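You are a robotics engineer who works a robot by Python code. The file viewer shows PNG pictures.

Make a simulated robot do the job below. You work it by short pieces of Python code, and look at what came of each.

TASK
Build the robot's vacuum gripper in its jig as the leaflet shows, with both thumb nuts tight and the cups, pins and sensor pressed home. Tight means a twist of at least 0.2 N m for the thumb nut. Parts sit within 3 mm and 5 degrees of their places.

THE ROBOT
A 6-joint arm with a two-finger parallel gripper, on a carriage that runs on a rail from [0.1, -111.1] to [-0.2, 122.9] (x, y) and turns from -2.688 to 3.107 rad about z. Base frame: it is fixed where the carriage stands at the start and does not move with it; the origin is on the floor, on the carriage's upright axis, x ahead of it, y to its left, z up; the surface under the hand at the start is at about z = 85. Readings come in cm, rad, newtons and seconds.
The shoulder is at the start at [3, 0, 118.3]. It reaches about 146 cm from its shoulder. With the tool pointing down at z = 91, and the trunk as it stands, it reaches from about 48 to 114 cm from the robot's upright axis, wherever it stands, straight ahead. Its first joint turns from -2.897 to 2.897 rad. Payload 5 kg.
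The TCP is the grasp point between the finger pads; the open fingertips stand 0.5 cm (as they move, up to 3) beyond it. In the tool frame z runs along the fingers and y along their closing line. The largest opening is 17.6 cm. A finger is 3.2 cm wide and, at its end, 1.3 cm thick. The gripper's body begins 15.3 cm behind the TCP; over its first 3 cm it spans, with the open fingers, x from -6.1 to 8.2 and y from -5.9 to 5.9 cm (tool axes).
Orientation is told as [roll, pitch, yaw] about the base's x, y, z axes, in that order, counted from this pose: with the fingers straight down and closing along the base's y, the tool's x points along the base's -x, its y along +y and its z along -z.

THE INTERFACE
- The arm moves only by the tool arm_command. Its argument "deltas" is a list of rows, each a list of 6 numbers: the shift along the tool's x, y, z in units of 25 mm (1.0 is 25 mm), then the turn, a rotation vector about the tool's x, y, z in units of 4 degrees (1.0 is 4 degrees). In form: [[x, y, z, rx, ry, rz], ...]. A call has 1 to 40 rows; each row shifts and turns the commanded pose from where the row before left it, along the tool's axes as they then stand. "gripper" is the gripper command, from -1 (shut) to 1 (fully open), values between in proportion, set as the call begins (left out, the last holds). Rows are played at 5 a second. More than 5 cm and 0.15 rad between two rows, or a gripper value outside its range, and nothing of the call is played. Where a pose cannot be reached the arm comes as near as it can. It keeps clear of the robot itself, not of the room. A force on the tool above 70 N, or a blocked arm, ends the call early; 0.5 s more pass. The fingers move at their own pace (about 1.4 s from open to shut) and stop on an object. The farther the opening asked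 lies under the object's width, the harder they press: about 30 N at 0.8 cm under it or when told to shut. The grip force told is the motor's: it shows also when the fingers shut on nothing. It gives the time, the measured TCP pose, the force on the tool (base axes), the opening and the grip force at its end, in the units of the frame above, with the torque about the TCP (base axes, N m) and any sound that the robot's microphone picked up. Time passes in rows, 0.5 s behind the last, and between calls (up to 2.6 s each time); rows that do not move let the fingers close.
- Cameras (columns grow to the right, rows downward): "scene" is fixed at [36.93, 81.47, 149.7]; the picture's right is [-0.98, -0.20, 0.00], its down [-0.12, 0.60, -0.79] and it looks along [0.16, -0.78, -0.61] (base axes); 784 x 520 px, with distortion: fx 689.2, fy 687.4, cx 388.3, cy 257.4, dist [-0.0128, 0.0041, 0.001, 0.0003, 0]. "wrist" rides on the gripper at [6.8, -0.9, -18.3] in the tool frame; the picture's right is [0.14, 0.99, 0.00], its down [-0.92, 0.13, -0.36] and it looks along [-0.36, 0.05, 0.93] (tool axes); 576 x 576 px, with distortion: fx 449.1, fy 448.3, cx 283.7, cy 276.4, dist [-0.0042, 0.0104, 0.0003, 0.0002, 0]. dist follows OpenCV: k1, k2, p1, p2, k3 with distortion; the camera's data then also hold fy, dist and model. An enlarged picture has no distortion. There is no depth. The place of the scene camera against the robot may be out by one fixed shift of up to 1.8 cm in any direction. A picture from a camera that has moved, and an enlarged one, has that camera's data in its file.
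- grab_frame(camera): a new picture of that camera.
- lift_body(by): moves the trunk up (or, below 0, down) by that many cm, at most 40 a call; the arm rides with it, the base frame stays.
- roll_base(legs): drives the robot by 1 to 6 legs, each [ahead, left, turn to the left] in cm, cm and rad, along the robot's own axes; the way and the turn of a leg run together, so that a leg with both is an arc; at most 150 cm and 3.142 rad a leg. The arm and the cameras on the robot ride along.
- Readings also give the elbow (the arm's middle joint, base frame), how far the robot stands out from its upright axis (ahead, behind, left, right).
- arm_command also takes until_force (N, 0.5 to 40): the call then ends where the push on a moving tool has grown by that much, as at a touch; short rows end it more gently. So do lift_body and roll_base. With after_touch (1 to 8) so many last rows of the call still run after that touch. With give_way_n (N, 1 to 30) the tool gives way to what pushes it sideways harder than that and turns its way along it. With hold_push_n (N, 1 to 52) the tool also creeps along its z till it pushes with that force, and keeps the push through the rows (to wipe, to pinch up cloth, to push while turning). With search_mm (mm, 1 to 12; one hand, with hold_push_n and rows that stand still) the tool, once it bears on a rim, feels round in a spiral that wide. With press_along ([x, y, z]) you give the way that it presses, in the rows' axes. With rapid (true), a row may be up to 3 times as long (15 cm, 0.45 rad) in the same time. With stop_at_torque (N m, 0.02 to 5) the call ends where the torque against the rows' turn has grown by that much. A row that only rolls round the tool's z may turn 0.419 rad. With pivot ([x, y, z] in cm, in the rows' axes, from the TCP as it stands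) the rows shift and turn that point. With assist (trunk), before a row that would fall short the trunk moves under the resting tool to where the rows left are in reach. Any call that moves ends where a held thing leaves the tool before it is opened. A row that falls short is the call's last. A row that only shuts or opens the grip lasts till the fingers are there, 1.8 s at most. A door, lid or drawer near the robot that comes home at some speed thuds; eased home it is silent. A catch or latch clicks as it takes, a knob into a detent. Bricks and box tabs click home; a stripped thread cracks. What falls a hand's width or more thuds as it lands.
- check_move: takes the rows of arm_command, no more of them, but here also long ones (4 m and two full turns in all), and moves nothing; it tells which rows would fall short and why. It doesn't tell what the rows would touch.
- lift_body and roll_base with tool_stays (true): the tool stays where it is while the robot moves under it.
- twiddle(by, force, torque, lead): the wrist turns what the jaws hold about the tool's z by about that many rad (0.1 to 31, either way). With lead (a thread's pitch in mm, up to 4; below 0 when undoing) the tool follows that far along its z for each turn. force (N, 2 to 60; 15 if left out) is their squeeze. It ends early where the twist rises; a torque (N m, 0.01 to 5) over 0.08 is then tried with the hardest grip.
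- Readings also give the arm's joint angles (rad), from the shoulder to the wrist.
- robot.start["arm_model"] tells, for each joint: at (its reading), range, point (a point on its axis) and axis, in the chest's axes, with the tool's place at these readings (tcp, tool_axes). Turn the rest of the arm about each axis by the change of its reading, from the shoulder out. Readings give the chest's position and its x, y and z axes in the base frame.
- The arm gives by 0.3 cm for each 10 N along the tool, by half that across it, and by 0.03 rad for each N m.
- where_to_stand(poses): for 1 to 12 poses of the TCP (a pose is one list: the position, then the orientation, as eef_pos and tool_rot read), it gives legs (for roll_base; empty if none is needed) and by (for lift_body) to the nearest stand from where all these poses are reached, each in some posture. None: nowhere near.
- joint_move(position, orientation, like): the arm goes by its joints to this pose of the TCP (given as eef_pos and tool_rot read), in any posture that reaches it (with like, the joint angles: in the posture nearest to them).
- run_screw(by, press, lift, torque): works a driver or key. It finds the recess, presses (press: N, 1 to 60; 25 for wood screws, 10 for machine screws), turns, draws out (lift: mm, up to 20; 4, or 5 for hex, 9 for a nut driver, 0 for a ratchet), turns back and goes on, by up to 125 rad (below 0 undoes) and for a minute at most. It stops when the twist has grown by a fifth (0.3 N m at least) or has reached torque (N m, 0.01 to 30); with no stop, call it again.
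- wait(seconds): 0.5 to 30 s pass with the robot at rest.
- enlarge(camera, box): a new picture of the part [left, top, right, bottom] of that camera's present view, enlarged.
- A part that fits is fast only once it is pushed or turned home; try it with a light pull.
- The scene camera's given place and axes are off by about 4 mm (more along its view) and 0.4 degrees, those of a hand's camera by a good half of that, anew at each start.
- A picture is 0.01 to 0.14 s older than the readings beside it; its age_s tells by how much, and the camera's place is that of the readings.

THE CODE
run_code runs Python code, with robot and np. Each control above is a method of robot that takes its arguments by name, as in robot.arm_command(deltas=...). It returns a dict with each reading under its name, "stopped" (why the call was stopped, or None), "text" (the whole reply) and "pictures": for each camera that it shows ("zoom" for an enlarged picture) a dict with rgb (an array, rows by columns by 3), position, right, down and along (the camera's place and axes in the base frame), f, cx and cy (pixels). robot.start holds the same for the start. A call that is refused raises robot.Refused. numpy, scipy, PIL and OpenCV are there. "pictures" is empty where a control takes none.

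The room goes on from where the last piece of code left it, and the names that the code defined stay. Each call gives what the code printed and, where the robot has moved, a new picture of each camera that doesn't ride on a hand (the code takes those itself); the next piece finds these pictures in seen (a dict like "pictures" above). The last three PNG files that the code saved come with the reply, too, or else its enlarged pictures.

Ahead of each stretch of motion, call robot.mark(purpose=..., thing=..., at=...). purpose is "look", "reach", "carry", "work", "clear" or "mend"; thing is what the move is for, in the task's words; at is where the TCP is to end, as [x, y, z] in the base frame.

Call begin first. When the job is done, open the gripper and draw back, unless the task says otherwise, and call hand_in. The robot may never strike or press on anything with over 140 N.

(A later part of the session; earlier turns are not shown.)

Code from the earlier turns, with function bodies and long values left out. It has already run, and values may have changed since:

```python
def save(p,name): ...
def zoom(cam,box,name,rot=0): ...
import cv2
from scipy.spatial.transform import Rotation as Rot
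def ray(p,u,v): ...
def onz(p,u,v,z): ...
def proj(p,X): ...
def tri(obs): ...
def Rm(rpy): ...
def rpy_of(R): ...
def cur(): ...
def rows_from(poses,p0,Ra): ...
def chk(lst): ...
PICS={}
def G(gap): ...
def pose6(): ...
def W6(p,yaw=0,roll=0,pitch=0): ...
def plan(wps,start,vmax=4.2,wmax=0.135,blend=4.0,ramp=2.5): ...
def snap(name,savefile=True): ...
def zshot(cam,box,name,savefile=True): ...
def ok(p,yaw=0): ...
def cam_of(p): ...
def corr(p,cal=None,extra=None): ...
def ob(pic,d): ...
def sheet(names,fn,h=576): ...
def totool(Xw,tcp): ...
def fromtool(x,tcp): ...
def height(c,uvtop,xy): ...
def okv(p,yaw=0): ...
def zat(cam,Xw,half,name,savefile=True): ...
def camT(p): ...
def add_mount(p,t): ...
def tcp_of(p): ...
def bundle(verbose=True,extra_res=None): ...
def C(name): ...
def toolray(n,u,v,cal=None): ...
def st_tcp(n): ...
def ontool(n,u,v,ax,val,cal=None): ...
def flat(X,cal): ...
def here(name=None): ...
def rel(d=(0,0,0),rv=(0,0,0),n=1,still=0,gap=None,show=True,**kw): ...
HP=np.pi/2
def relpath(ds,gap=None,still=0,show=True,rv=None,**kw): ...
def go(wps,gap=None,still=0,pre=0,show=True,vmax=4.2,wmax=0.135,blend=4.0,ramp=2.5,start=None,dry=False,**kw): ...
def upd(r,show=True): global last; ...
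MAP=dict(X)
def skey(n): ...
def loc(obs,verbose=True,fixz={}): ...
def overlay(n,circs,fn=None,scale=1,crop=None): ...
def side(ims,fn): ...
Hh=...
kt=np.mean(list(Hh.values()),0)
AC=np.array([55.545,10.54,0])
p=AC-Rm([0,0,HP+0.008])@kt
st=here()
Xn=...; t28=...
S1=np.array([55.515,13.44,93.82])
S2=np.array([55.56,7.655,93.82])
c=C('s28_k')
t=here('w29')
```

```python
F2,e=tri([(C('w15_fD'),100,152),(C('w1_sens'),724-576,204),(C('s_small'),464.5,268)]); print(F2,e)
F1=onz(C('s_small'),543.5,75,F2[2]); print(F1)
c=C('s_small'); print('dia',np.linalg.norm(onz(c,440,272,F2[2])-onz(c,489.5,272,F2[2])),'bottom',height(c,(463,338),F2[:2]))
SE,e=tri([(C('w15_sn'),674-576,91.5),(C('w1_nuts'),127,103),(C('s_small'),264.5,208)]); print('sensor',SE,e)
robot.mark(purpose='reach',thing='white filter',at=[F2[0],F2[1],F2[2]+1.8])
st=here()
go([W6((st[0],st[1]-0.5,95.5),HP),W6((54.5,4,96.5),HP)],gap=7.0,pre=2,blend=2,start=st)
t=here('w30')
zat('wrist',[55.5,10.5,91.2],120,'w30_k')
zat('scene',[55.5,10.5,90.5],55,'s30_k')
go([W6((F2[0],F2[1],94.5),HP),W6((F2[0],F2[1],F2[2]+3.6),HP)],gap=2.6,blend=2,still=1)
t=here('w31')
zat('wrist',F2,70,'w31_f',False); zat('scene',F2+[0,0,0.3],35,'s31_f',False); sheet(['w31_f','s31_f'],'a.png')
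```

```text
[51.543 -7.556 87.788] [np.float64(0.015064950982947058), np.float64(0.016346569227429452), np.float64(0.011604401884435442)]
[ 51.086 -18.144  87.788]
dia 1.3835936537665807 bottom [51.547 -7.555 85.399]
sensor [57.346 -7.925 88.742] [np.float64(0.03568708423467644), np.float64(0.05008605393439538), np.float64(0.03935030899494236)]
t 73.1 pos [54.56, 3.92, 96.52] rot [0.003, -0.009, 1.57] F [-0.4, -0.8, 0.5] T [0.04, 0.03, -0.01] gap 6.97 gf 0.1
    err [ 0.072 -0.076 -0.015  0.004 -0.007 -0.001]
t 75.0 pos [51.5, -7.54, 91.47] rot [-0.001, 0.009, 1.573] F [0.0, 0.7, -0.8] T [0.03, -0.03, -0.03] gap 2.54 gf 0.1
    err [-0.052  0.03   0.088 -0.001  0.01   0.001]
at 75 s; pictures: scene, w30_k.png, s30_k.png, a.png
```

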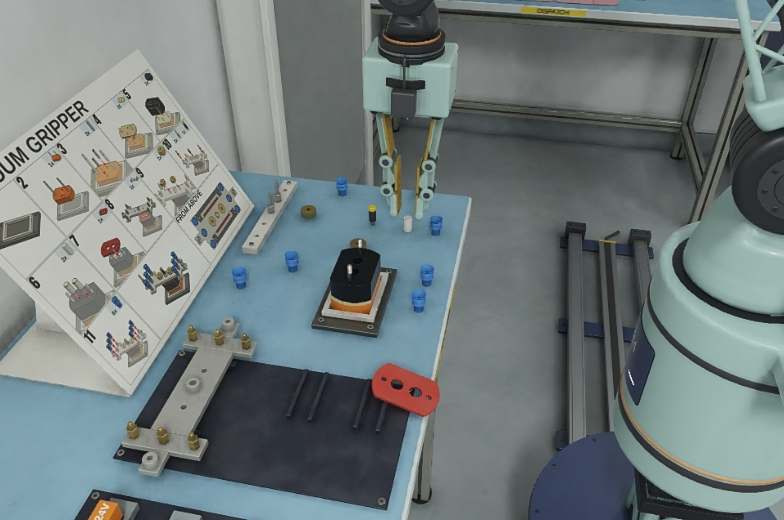

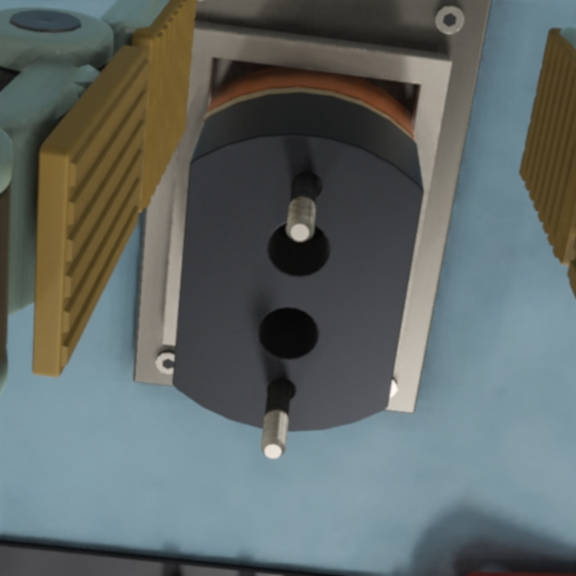

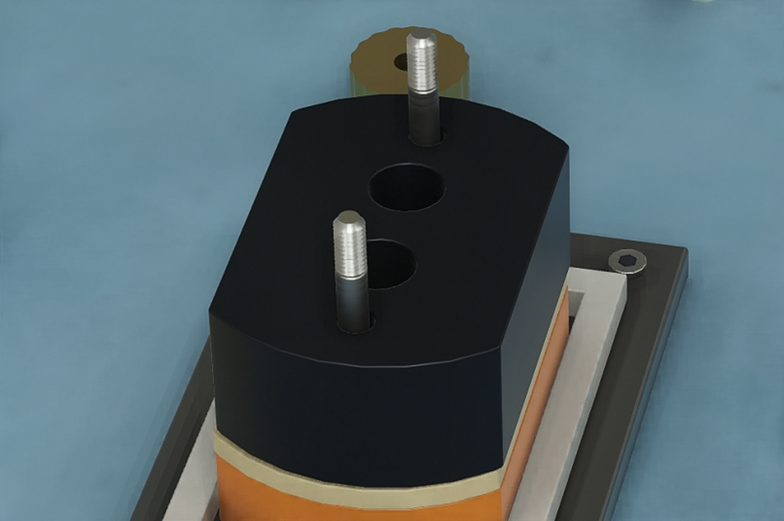

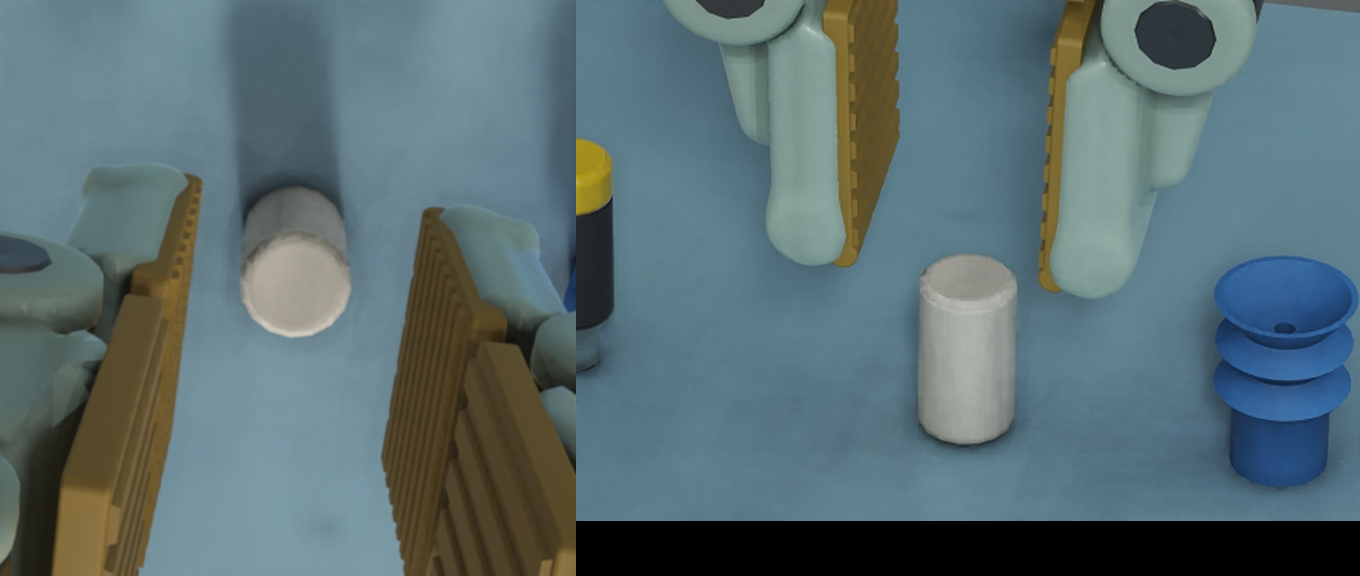

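```python
Xn,t30=loc({'w30_k':dict(jA=(450.5,19.5),oa=(452,61),ic=(213,57),ia=(420,85),K2=(288.5,333),K3=(299,248),S1_=(273,450.5),S2_=(299.5,231.5),Kc1=(173,384),Kc3=(388,408),Kc4=(424,191),Kc2=(191,163)),
 's30_k':dict(K2=(378,264),K3=(407,187),S1_=(349,216),S2_=(421.5,33.5),Kc1=(209,311),Kc3=(500,347),Kc4=(569,148),Kc2=(291,113))})
K2,K3=Xn['K2'],Xn['K3']; S1,S2=Xn['S1_'],Xn['S2_']
c=C('s30_k'); print('bore',np.linalg.norm(onz(c,369.5,187,K3[2])-onz(c,445,187,K3[2])))
CO=np.array([-0.001,0.008,1.572])
def go(wps,gap=None,still=0,pre=0,show=True,vmax=4.2,wmax=0.135,blend=4.0,ramp=2.5,start=None,dry=False,**kw):
    global CO
    st=(here() if start is None else np.array(start,float)).copy()
    e=st[3:]-CO; e[2]=(e[2]+np.pi)%(2*np.pi)-np.pi
    st[3:]=CO+(0.3*e if np.abs(e).max()<0.02 else e)
    Q=plan(wps,st,vmax,wmax,blend,ramp)
    rows=[[0.]*6]*pre+rows_from([(q[:3],Rm(q[3:])) for q in Q],st[:3],Rm(st[3:]))+[[0.]*6]*still
    t=robot.check_move(deltas=rows)['text']
    if dry: print(len(rows),t); return Q
    if not t.startswith('every'): raise RuntimeError('not moved: '+t)
    a=dict(deltas=rows,**kw)
    if gap is not None: a['gripper']=G(gap)
    r=upd(robot.arm_command(**a),show); CO=Q[-1][3:].copy()
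    if show: print('    err',(here()-Q[-1]).round(3))
    return r
def relpath(ds,gap=None,still=0,show=True,rv=None,**kw):
    global CO
    R=Rm(CO); rows=[]
    for i,d in enumerate(ds):
        w=np.zeros(3) if (rv is None or i>0) else R.T@np.array(rv,float)
        rows.append([float(x) for x in list(R.T@np.array(d,float)/2.5)+list(w/np.radians(4))])
        R=R@Rot.from_rotvec(w).as_matrix()
    a=dict(deltas=rows+[[0.]*6]*still,**kw)
    if gap is not None: a['gripper']=G(gap)
    r=upd(robot.arm_command(**a),show); CO=rpy_of(R); return r
def grip(gap,n=3,**kw): return upd(robot.arm_command(deltas=[[0.]*6]*n,gripper=G(gap),**kw))
MAP['F2']=F2
Xn,t31=loc({'w31_f':dict(F2=(295.5,284),fb_=(382,455)),'s31_f':dict(fb_=(1041-576,279))})
print(totool(F2,t31))
go([W6((F2[0],F2[1],t31[2]-0.9),HP),W6((F2[0],F2[1],F2[2]+1.7),HP)],start=t31,vmax=2,blend=0.5)
grip(0.4)
t=here('w32')
zat('wrist',F2,70,'w32_f',False); zat('scene',F2+[0,0,0.3],35,'s32_f',False); sheet(['w32_f','s32_f'],'a.png')
```

```text
stn [ 0.073  0.021  0.006  0.41  -1.753  0.886] tcp [54.683  3.956 96.458  0.003 -0.006  1.571] {'w30_k': 1.1, 's30_k': 0.5}
   K2 [55.442 11.711 91.38 ] tool [-7.726 -0.773  5.121]
   K3 [55.466  9.308 91.375] tool [-5.323 -0.797  5.111]
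   Kc1 [58.201 13.645 91.331] tool [-9.66  -3.533  5.173]
   Kc2 [58.254  7.444 91.344] tool [-3.459 -3.585  5.125]
   Kc3 [52.647 13.604 91.369] tool [-9.619  2.022  5.15 ]
   Kc4 [52.694  7.42  91.333] tool [-3.435  1.975  5.151]
   S1_ [55.483 13.406 93.839] tool [-9.436 -0.807  2.671]
   S2_ [55.529  7.635 93.82 ] tool [-3.664 -0.853  2.657]
bore 1.4502047441062085
stn [ 0.058  0.037  0.029  0.703 -1.1    0.274] tcp [51.558 -7.463 91.515 -0.003  0.009  1.572] {'w31_f': 0.7, 's31_f': 0.7}
   fb_ [50.247 -5.933 89.039] tool [-1.555  1.316  2.458]
[0.058 0.026 3.727]
t 76.2 pos [51.47, -7.65, 89.42] rot [0.0, 0.001, 1.573] F [0.6, 0.0, -0.9] T [0.06, 0.04, 0.0] gap 2.54 gf 0.1
    err [-0.108 -0.088 -0.125  0.001  0.002  0.001]
t 77.3 pos [51.46, -7.64, 89.43] rot [0.0, 0.001, 1.573] F [0.2, 0.9, 0.5] T [0.0, 0.01, 0.01] gap 1.36 gf 28.1
    ['mean force: [-0.22, -0.05, 0.0]']
at 77 s; pictures: scene, a.png
```

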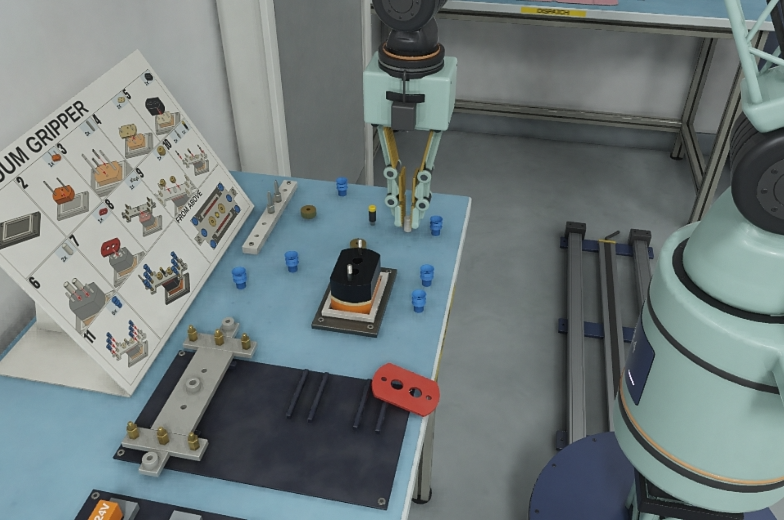

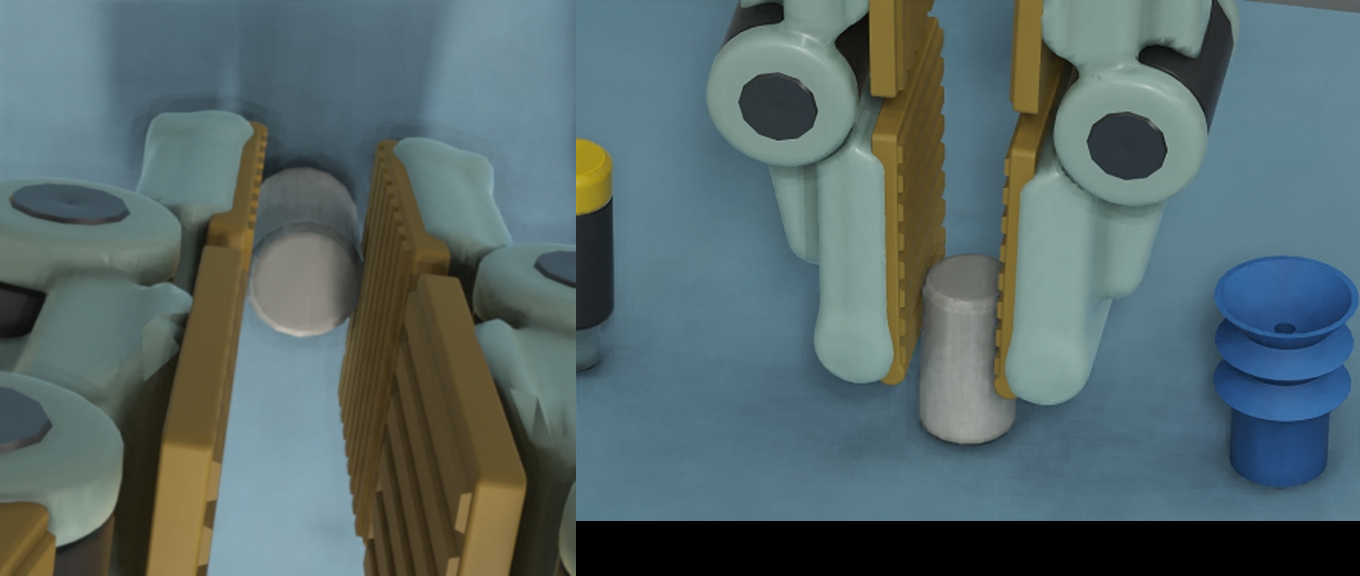

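```python
zat('scene',[55.5,14.3,88.4],26,'s32_seam')
ft=ontool('w32_f',305,281,2,1.62); print(ft)
p=K2-Rm([0,0,HP])@ft; p[2]=91.37+0.45+1.62+2.42
print(p)
robot.mark(purpose='carry',thing='white filter',at=[p[0],p[1],94])
st=here()
go([W6((st[0],st[1],96),HP),W6((54.5,4,98.9),HP),W6((p[0],p[1],98.9),HP),W6(p,HP)],blend=[3,2,1.0],still=1,start=st)
t=here('w33')
zat('wrist',[55.5,10.0,90],140,'w33_j')
zat('wrist',K2+[0,0,1.2],55,'w33_k',False); zat('scene',K2+[0,0,1.2],35,'s33_k',False); sheet(['w33_k','s33_k'],'a.png')
```

```text
[0.005 0.03  1.62 ]
[55.472 11.716 95.86 ]
t 79.8 pos [55.59, 11.77, 96.05] rot [0.0, 0.001, 1.573] F [-0.3, 0.7, -0.1] T [0.02, -0.03, -0.04] gap 1.36 gf 28.2
    err [ 0.159  0.025  0.17  -0.     0.     0.001]
at 80 s; pictures: scene, s32_seam.png, w33_j.png, a.png
```

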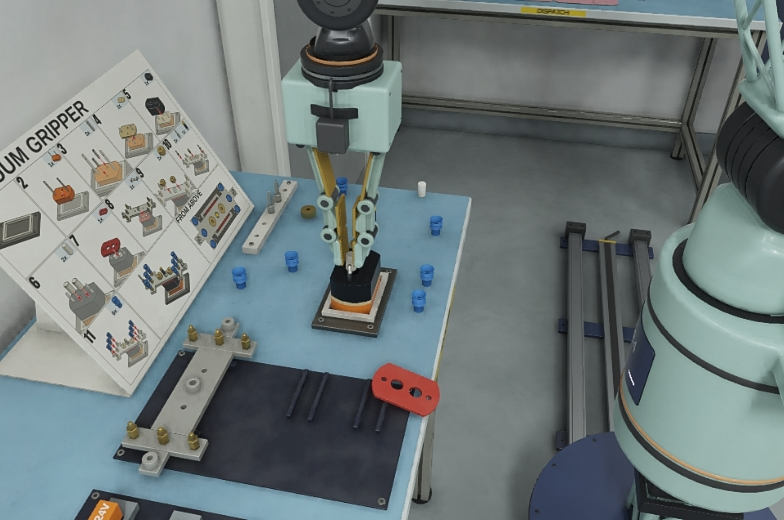

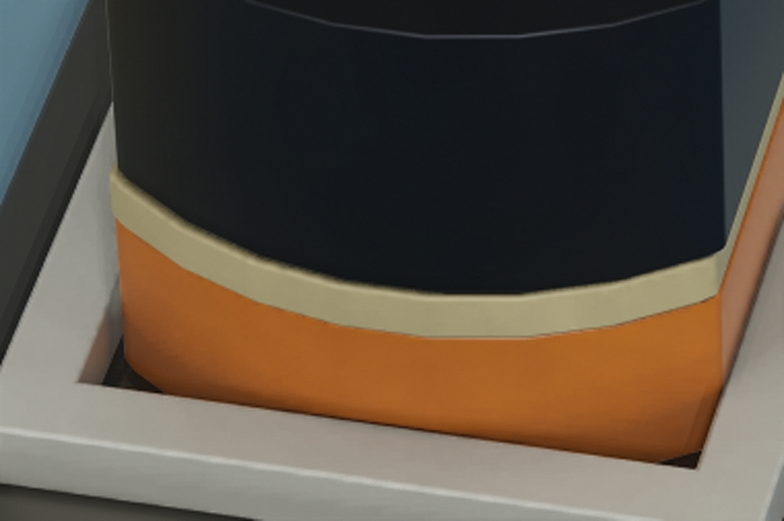

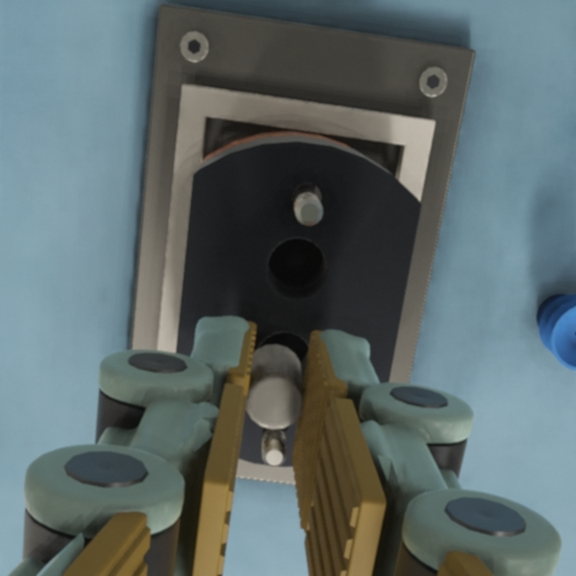

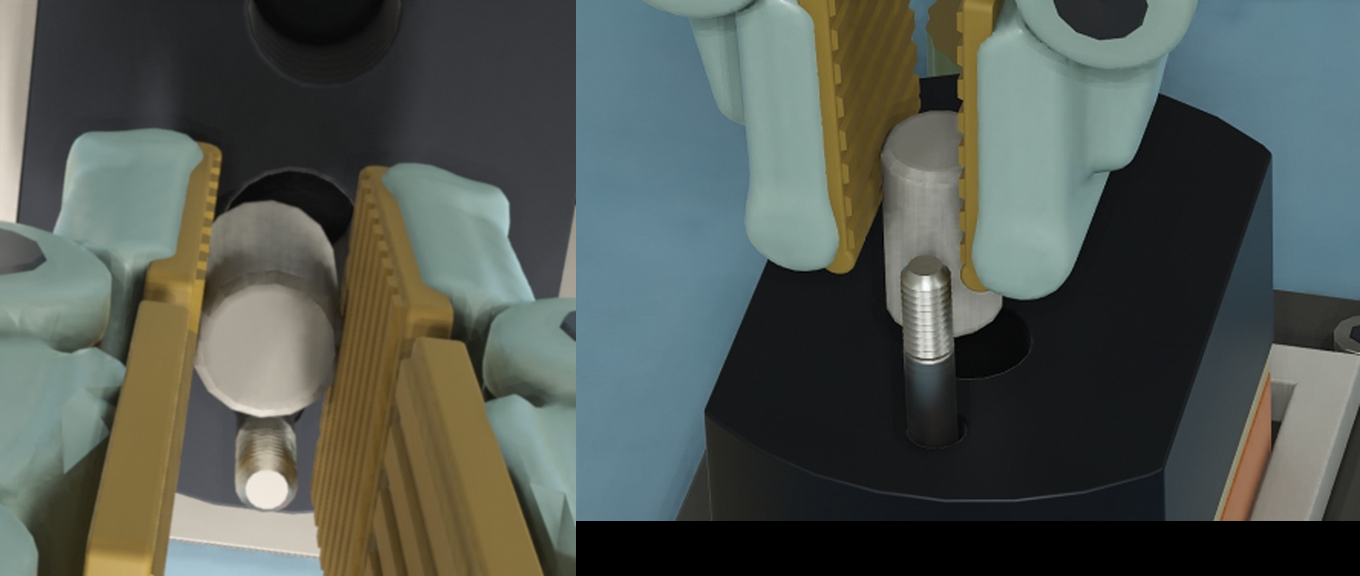

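```python
MAP['S1'],MAP['S2']=S1,S2
Xn,t33=loc({'w33_j':dict(jC=(194.5,46),jA=(433.5,81),oc=(182,85),oa=(436,121),ic=(206,116),ia=(404,146),S2=(309.5,212)),'w33_k':dict(S1=(266,489),Ft=(265,348)),'s33_k':dict(Ft=(938-576,141))})
Tw=Xn['Ft']; Bw=Tw-[0,0,2.42]; print(K2-Bw)
cs=[(K2,0.725,'lime'),(Tw,0.6,'red'),(Bw+[0,0,0.08],0.68,'yellow')]
side([overlay('w33_k',cs,scale=3,crop=(170,150,390,430)),overlay('s33_k',cs,scale=3,crop=(280,100,480,390))],'a.png')
```

```text
stn [ 0.036  0.099 -0.006  0.345 -0.51   0.662] tcp [55.712 11.817 96.007 -0.001 -0.     1.571] {'w33_j': 1.4, 'w33_k': 0.2, 's33_k': 0.3}
   Ft [55.714 11.829 94.412] tool [-0.012 -0.001  1.594]
[-0.273 -0.118 -0.613]
at 80 s; pictures: a.png
```

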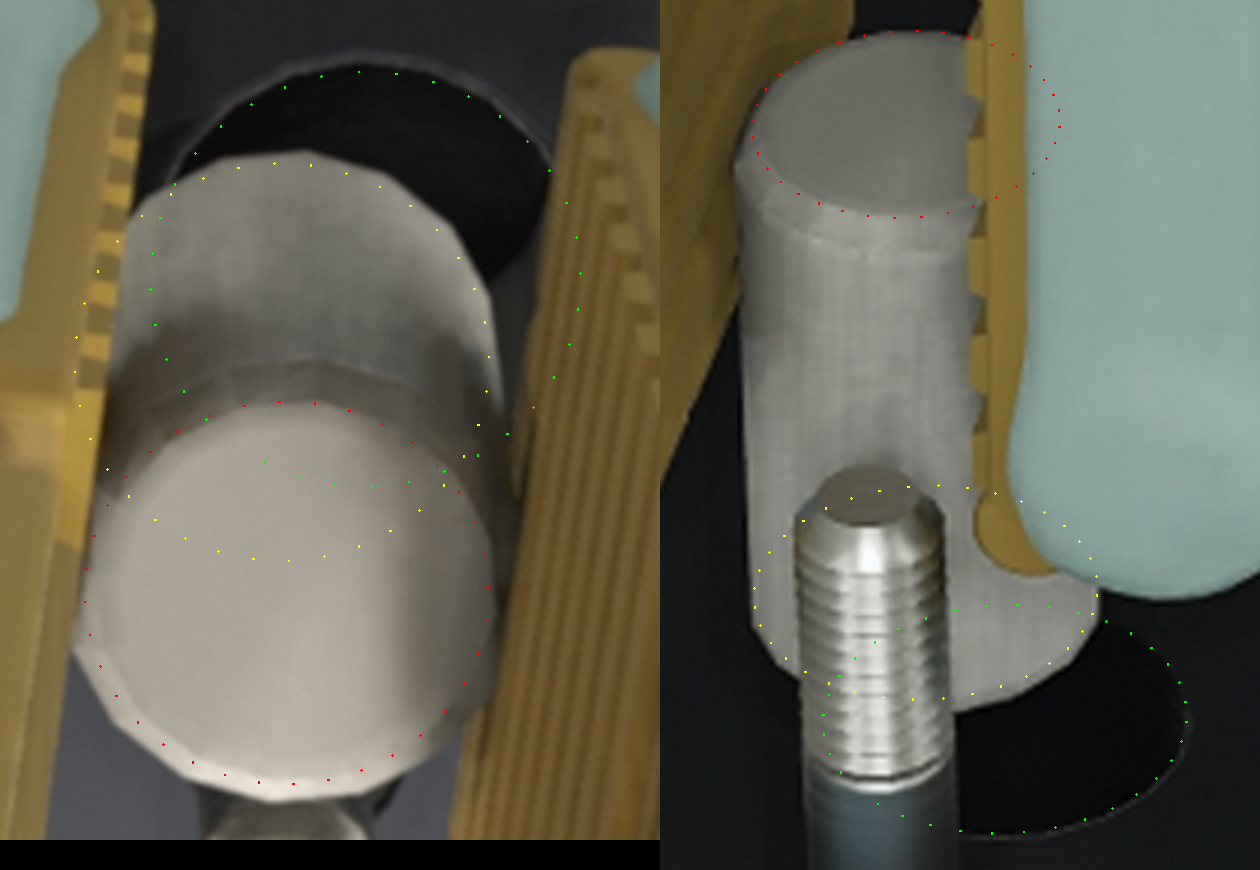

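```python
relpath([(-0.21,-0.10,-0.2),(0,0,-0.2)],still=1)
t=here('w34')
zat('wrist',[55.5,10.0,90],140,'w34_j',False)
zat('wrist',K2+[0,0,1.2],55,'w34_k',False); zat('scene',K2+[0,0,1.2],35,'s34_k',False)
def track(prev,new,names,half=14):
    """template-match features of picture prev (dict name->uv) into picture new, seeded by the map"""
    out={}
    A=cv2.cvtColor(PICS[prev]['rgb'],cv2.COLOR_RGB2GRAY).astype(np.float32); B=cv2.cvtColor(PICS[new]['rgb'],cv2.COLOR_RGB2GRAY).astype(np.float32)
    for k,uv in names.items():
        g=proj(C(new),MAP[k])[0]
        if min(g)<half+2 or max(g)>576-half-2: continue
        sc=(PICS[new]['f']/np.linalg.norm(MAP[k]-PICS[new]['position']))/(PICS[prev]['f']/np.linalg.norm(MAP[k]-PICS[prev]['position']))
        M=np.array([[sc,0,half-sc*uv[0]],[0,sc,half-sc*uv[1]]]); T=cv2.warpAffine(A,M,(2*half+1,2*half+1),flags=cv2.INTER_CUBIC)
        Sw=half+14; x0,y0=int(round(g[0]))-Sw,int(round(g[1]))-Sw
        Wn=cv2.warpAffine(B,np.array([[1,0,-x0],[0,1,-y0]],float),(2*Sw+1,2*Sw+1),borderMode=cv2.BORDER_REPLICATE)
        Rr=cv2.matchTemplate(Wn,T,cv2.TM_CCOEFF_NORMED); j,i=np.unravel_index(Rr.argmax(),Rr.shape)
        if Rr[j,i]<0.8 or not(0<i<Rr.shape[1]-1 and 0<j<Rr.shape[0]-1): continue
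        sub=lambda a,b,c:0.5*(a-c)/(a-2*b+c)
        out[k]=(x0+half+i+sub(*Rr[j,i-1:i+2]),y0+half+j+sub(*Rr[j-1:j+2,i]))
    return out
JREF=('w33_j',dict(jC=(194.5,46),jA=(433.5,81),oc=(182,85),oa=(436,121),ic=(206,116),ia=(404,146),S2=(309.5,212)))
o=track(JREF[0],'w34_j',JREF[1]); print(o.keys())
_,t34=loc({'w34_j':o})
ftool=totool(Tw,t33); Tw2=fromtool(ftool,t34); Bw2=Tw2-[0,0,2.42]; print(K2-Bw2, t34-t33)
cs=[(K2,0.725,'lime'),(Tw2,0.6,'red'),(Bw2+[0,0,0.08],0.68,'yellow')]
side([overlay('w34_k',cs,scale=3,crop=(170,150,390,430)),overlay('s34_k',cs,scale=3,crop=(280,100,480,390))],'a.png')
```

```text
t 80.4 pos [55.48, 11.65, 95.44] rot [0.002, 0.001, 1.573] F [0.4, -0.5, -0.2] T [0.03, 0.03, 0.01] gap 1.36 gf 27.8
dict_keys(['jC', 'jA', 'oc', 'oa', 'ic', 'ia', 'S2'])
stn [ 0.129  0.011 -0.019 -0.424 -0.55  -0.04 ] tcp [55.528 11.635 95.489  0.001  0.002  1.572] {'w34_j': 1.5}
[-0.086  0.068 -0.095] [-0.184 -0.182 -0.518  0.001  0.002  0.001]
at 80 s; pictures: scene, a.png
```

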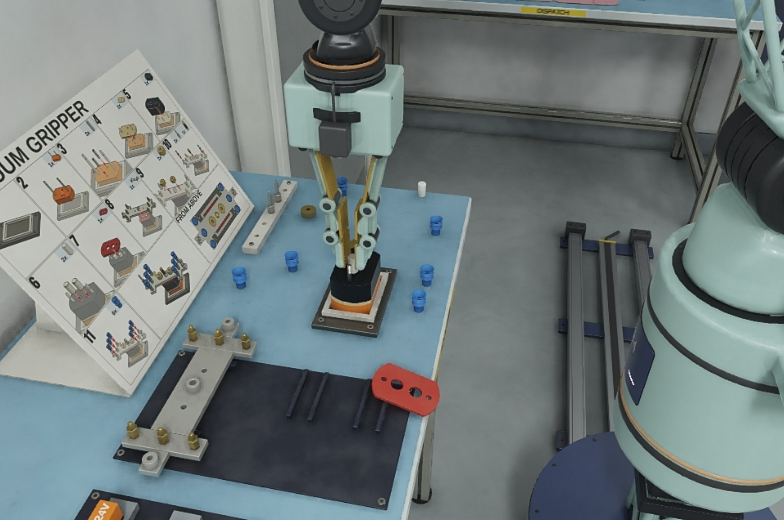

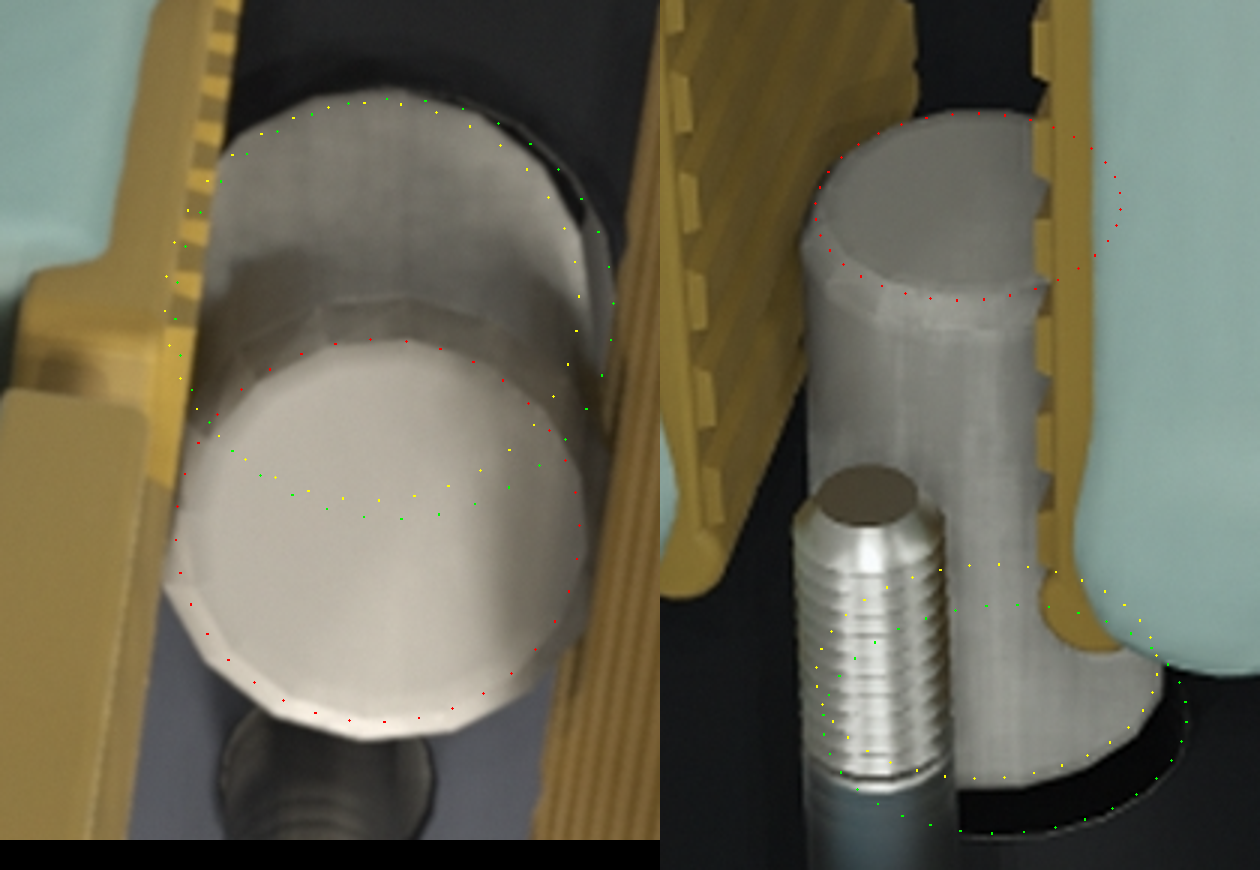

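```python
relpath([(-0.07,0.04,0),(0,0,-0.1),(0,0,-0.2),(0,0,-0.3),(0,0,-0.3),(0,0,-0.3),(0,0,-0.2),(0,0,-0.1)],until_force=6)
t=here('w35'); print(t,t[2]-t34[2])
zat('wrist',K2+[0,0,1.2],55,'w35_k',False); zat('scene',K2+[0,0,1.2],35,'s35_k',False); sheet(['w35_k','s35_k'],'a.png')
```

```text
t 82.2 pos [55.45, 11.68, 94.08] rot [0.0, 0.001, 1.573] F [-0.9, -0.5, 0.7] T [-0.01, 0.0, 0.01] gap 1.36 gf 28.0
[55.434 11.618 94.042  0.     0.002  1.572] -1.44667602255943
at 82 s; pictures: scene, a.png
```

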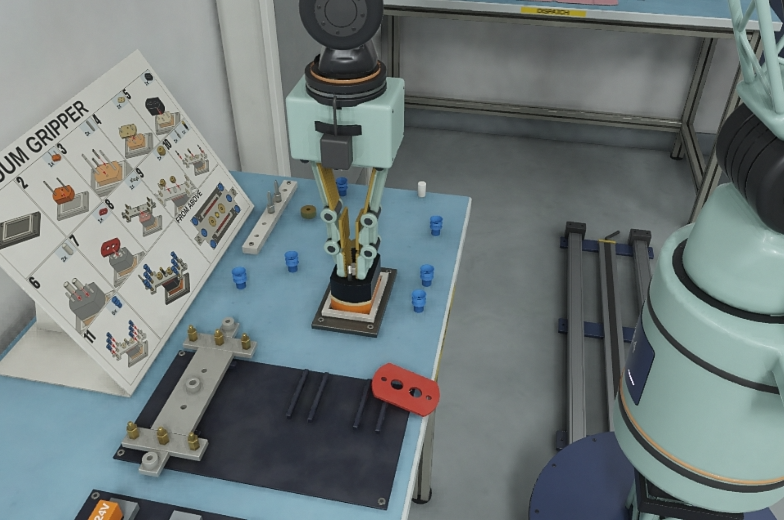

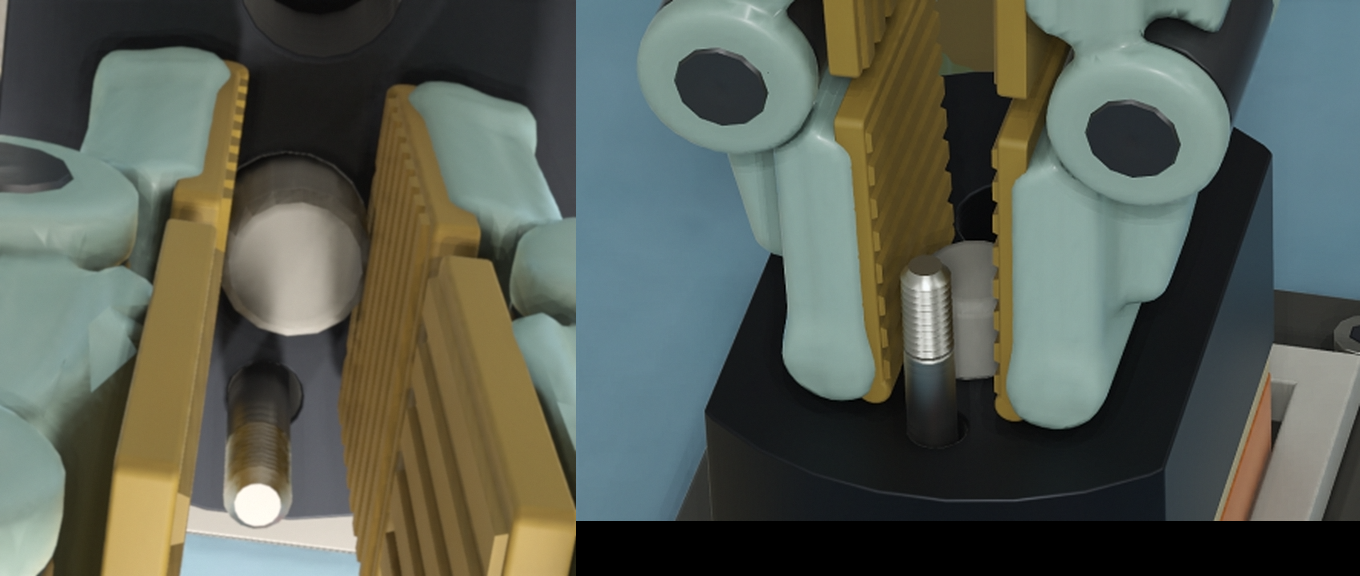

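```python
robot.mark(purpose='reach',thing='second white filter',at=[F1[0],F1[1],F1[2]+1.8])
st=here()
go([W6((st[0],st[1],97.6),HP),W6((F1[0],F1[1],95.5),HP),W6((F1[0],F1[1],F1[2]+3.6),HP)],gap=2.6,pre=2,blend=[1.0,2.5],still=1,start=st)
t=here('w36')
zat('scene',K2+[0,-1,0.5],35,'s36_k')
zat('wrist',F1,70,'w36_f',False); zat('scene',F1+[0,0,0.3],35,'s36_f',False); sheet(['w36_f','s36_f'],'a.png')
save(PICS['w36'],'w36.png')
```

```text
t 85.8 pos [50.92, -17.97, 91.31] rot [0.002, -0.001, 1.573] F [-0.1, -0.2, 0.0] T [0.01, 0.04, 0.0] gap 2.65 gf 0.0
    err [-0.132  0.173 -0.08   0.002 -0.002  0.001]
at 86 s; pictures: scene, s36_k.png, a.png, w36.png
```

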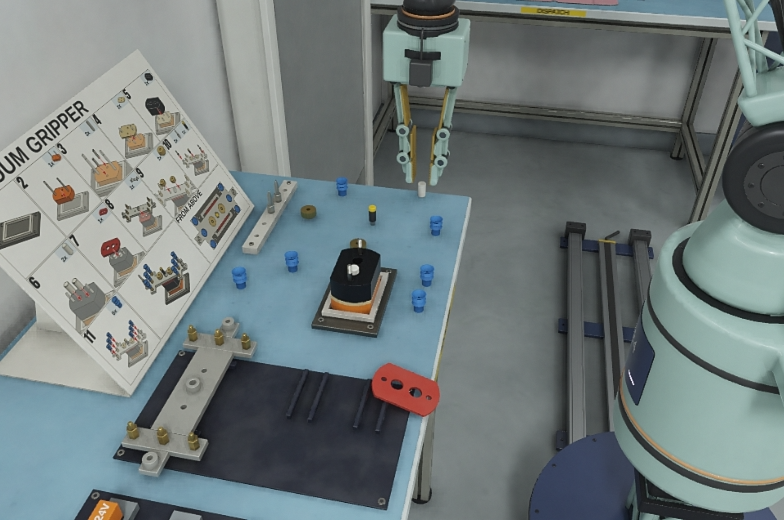

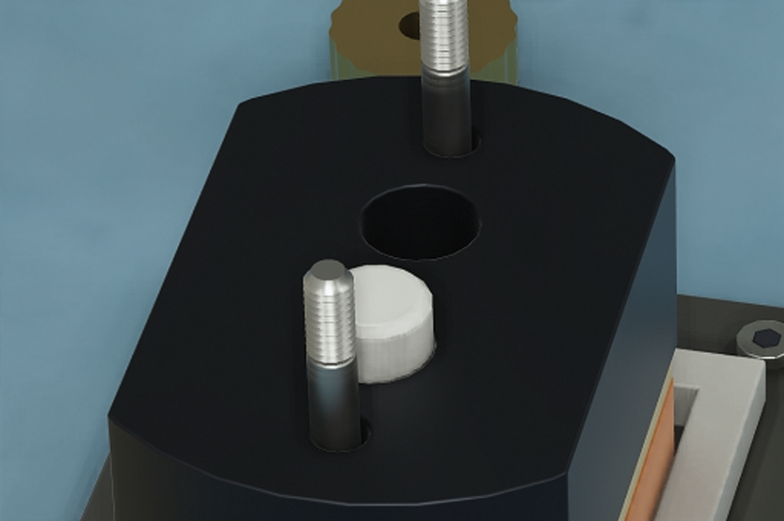

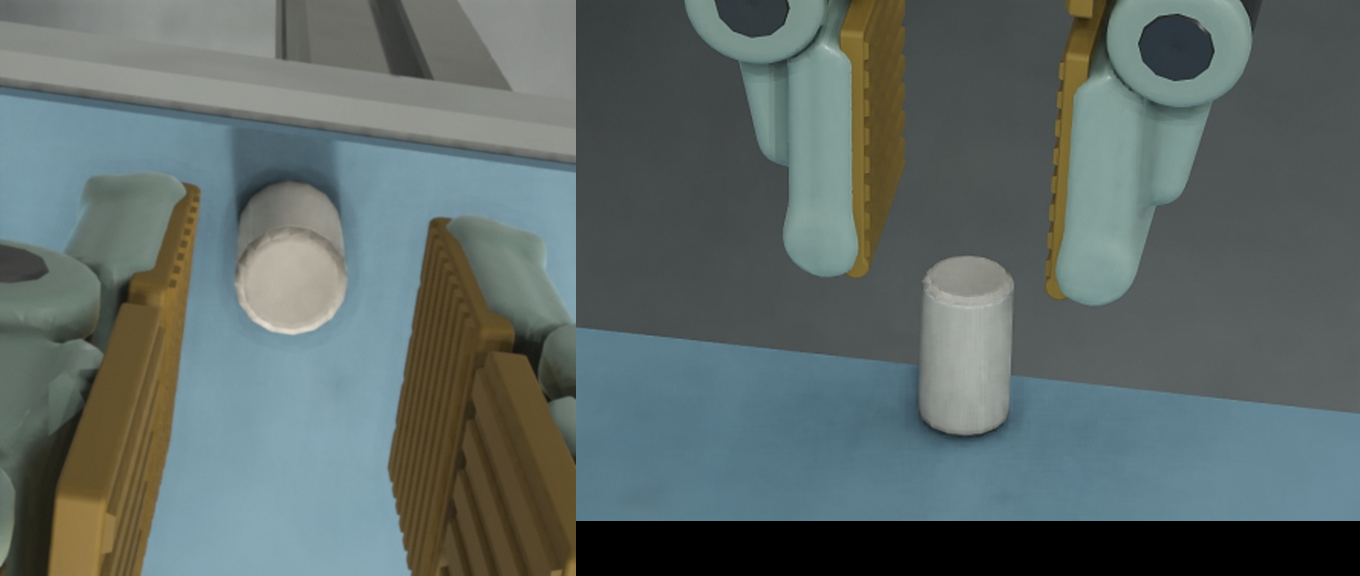

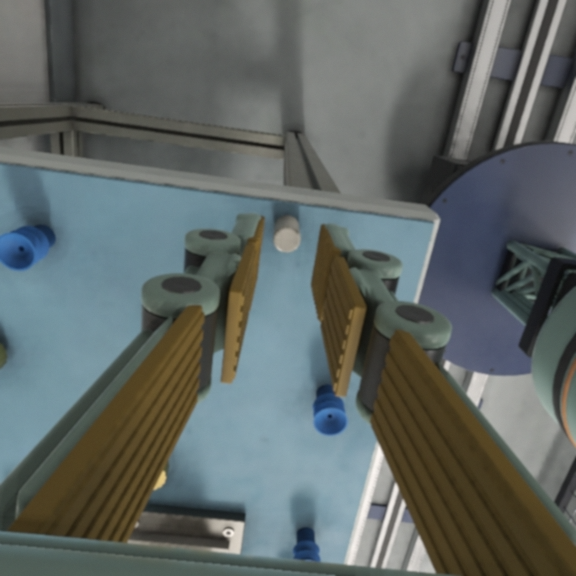

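```python
c=C('s36_k'); print('filter top',height(c,(381,295),K2[:2]),onz(c,421,222,K3[2]),K3)
c=C('s_red'); top=MAP['rc4']; print('red thickness',top,height(c,(521,464),top[:2]), MAP['rc3'],height(c,(181,324),MAP['rc3'][:2]))
zshot('wrist',[0,190,96,286],'w36_cupC',False)
Xn,t36=loc({'w36_f':dict(F1_=(291,283),fb_=(388,468)),'s36_f':dict(fb_=(1047-576,287),F1_=(968-576,276.5))})
F1=Xn['F1_']
go([W6((F1[0]-0.02,F1[1]+0.07,t36[2]-0.9),HP),W6((F1[0]-0.02,F1[1]+0.07,F1[2]+1.75),HP)],start=t36,vmax=2,blend=0.5)
grip(0.4)
t=here('w37')
zat('wrist',F1,70,'w37_f',False); zat('scene',F1+[0,0,0.3],35,'s37_f',False); sheet(['w37_f','s37_f'],'a.png')
```

```text
filter top [55.334 11.682 92.121] [55.451  9.291 91.375] [55.466  9.308 91.375]
red thickness [42.829 29.176 85.762] [42.845 29.178 85.423] [48.804 28.536 87.157] [48.843 28.545 86.83 ]
stn [ 0.012 -0.004  0.016  0.064 -0.358  0.372] tcp [ 51.004 -17.976  91.322   0.002  -0.002   1.572] {'w36_f': 0.4, 's36_f': 0.5}
   F1_ [ 51.081 -18.204  87.769] tool [ 0.236 -0.083  3.553]
   fb_ [ 49.633 -16.378  88.867] tool [-1.593  1.364  2.461]
t 87.0 pos [51.01, -18.15, 89.43] rot [0.002, 0.001, 1.573] F [0.1, 0.2, -0.1] T [0.01, -0.05, 0.02] gap 2.65 gf 0.1
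    err [-0.035 -0.047 -0.053  0.001  0.001  0.001]
t 88.4 pos [51.01, -18.15, 89.4] rot [-0.001, 0.001, 1.565] F [-0.5, -0.4, 0.7] T [0.0, 0.0, -0.03] gap 1.38 gf 28.4
    ['mean force: [-0.03, 0.17, 0.14]']
at 88 s; pictures: scene, a.png
```

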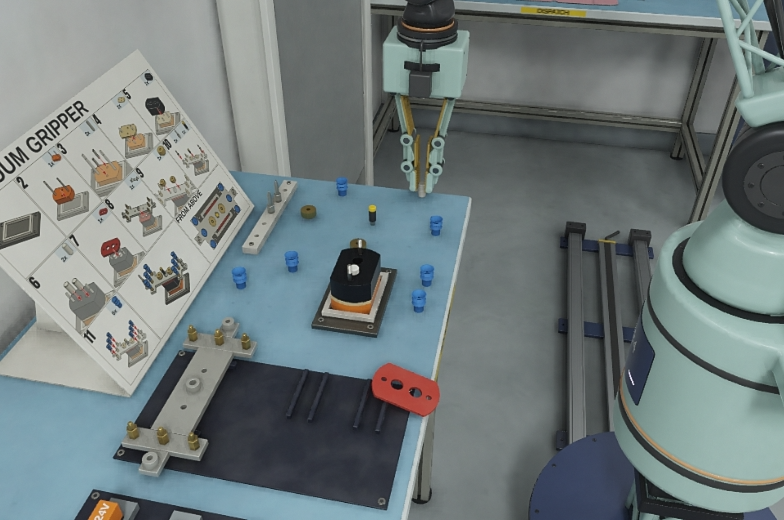

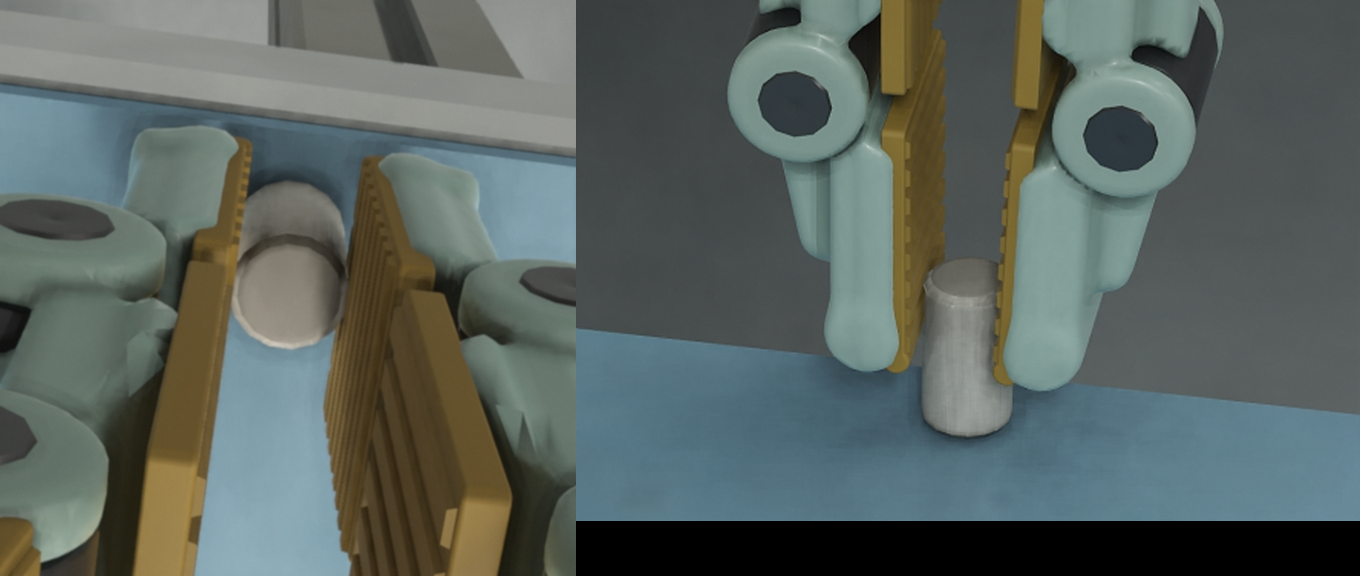

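```python
ft=ontool('w37_f',289,294,2,1.66); print(ft)
K3=np.array([55.46,9.30,91.375])
p=K3-Rm([0,0,HP])@ft; p[2]=91.37+0.3+1.66+2.42
robot.mark(purpose='carry',thing='second white filter',at=[p[0],p[1],94])
st=here()
go([W6((st[0],st[1],94),HP),W6((54.7,2,98.8),HP),W6((p[0],p[1],98.8),HP),W6(p,HP)],blend=[3,2,1.0],still=1,start=st)
t=here('w38')
zat('wrist',[55.5,10.0,90],140,'w38_j')
zat('wrist',K3+[0,0,1.2],55,'w38_k',False); zat('scene',K3+[0,0,1.2],35,'s38_k',False); sheet(['w38_k','s38_k'],'a.png')
o=track(JREF[0],'w38_j',JREF[1]); print(o.keys())
_,t38=loc({'w38_j':o})
Tw2=fromtool(ft,t38); Bw2=Tw2-[0,0,2.42]; print(K3-Bw2)
cs=[(K3,0.725,'lime'),(Tw2,0.6,'red'),(Bw2+[0,0,0.08],0.68,'yellow')]
side([overlay('w38_k',cs,scale=3,crop=(170,150,390,430)),overlay('s38_k',cs,scale=3,crop=(280,100,480,390))],'b.png')
```

```text
[0.02  0.016 1.66 ]
t 91.2 pos [55.39, 9.15, 95.79] rot [-0.001, 0.001, 1.565] F [0.4, 1.0, 0.3] T [0.01, -0.05, 0.04] gap 1.38 gf 28.4
    err [-0.152 -0.179  0.167 -0.001  0.001 -0.006]
dict_keys(['jC', 'jA', 'oc', 'oa', 'ic', 'ia'])
stn [ 0.114 -0.013 -0.137 -0.286 -2.064  0.617] tcp [55.405  9.112 95.904 -0.002  0.001  1.566] {'w38_j': 1.6}
[ 0.067  0.209 -0.449]
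at 91 s; pictures: scene, w38_j.png, a.png, b.png
```

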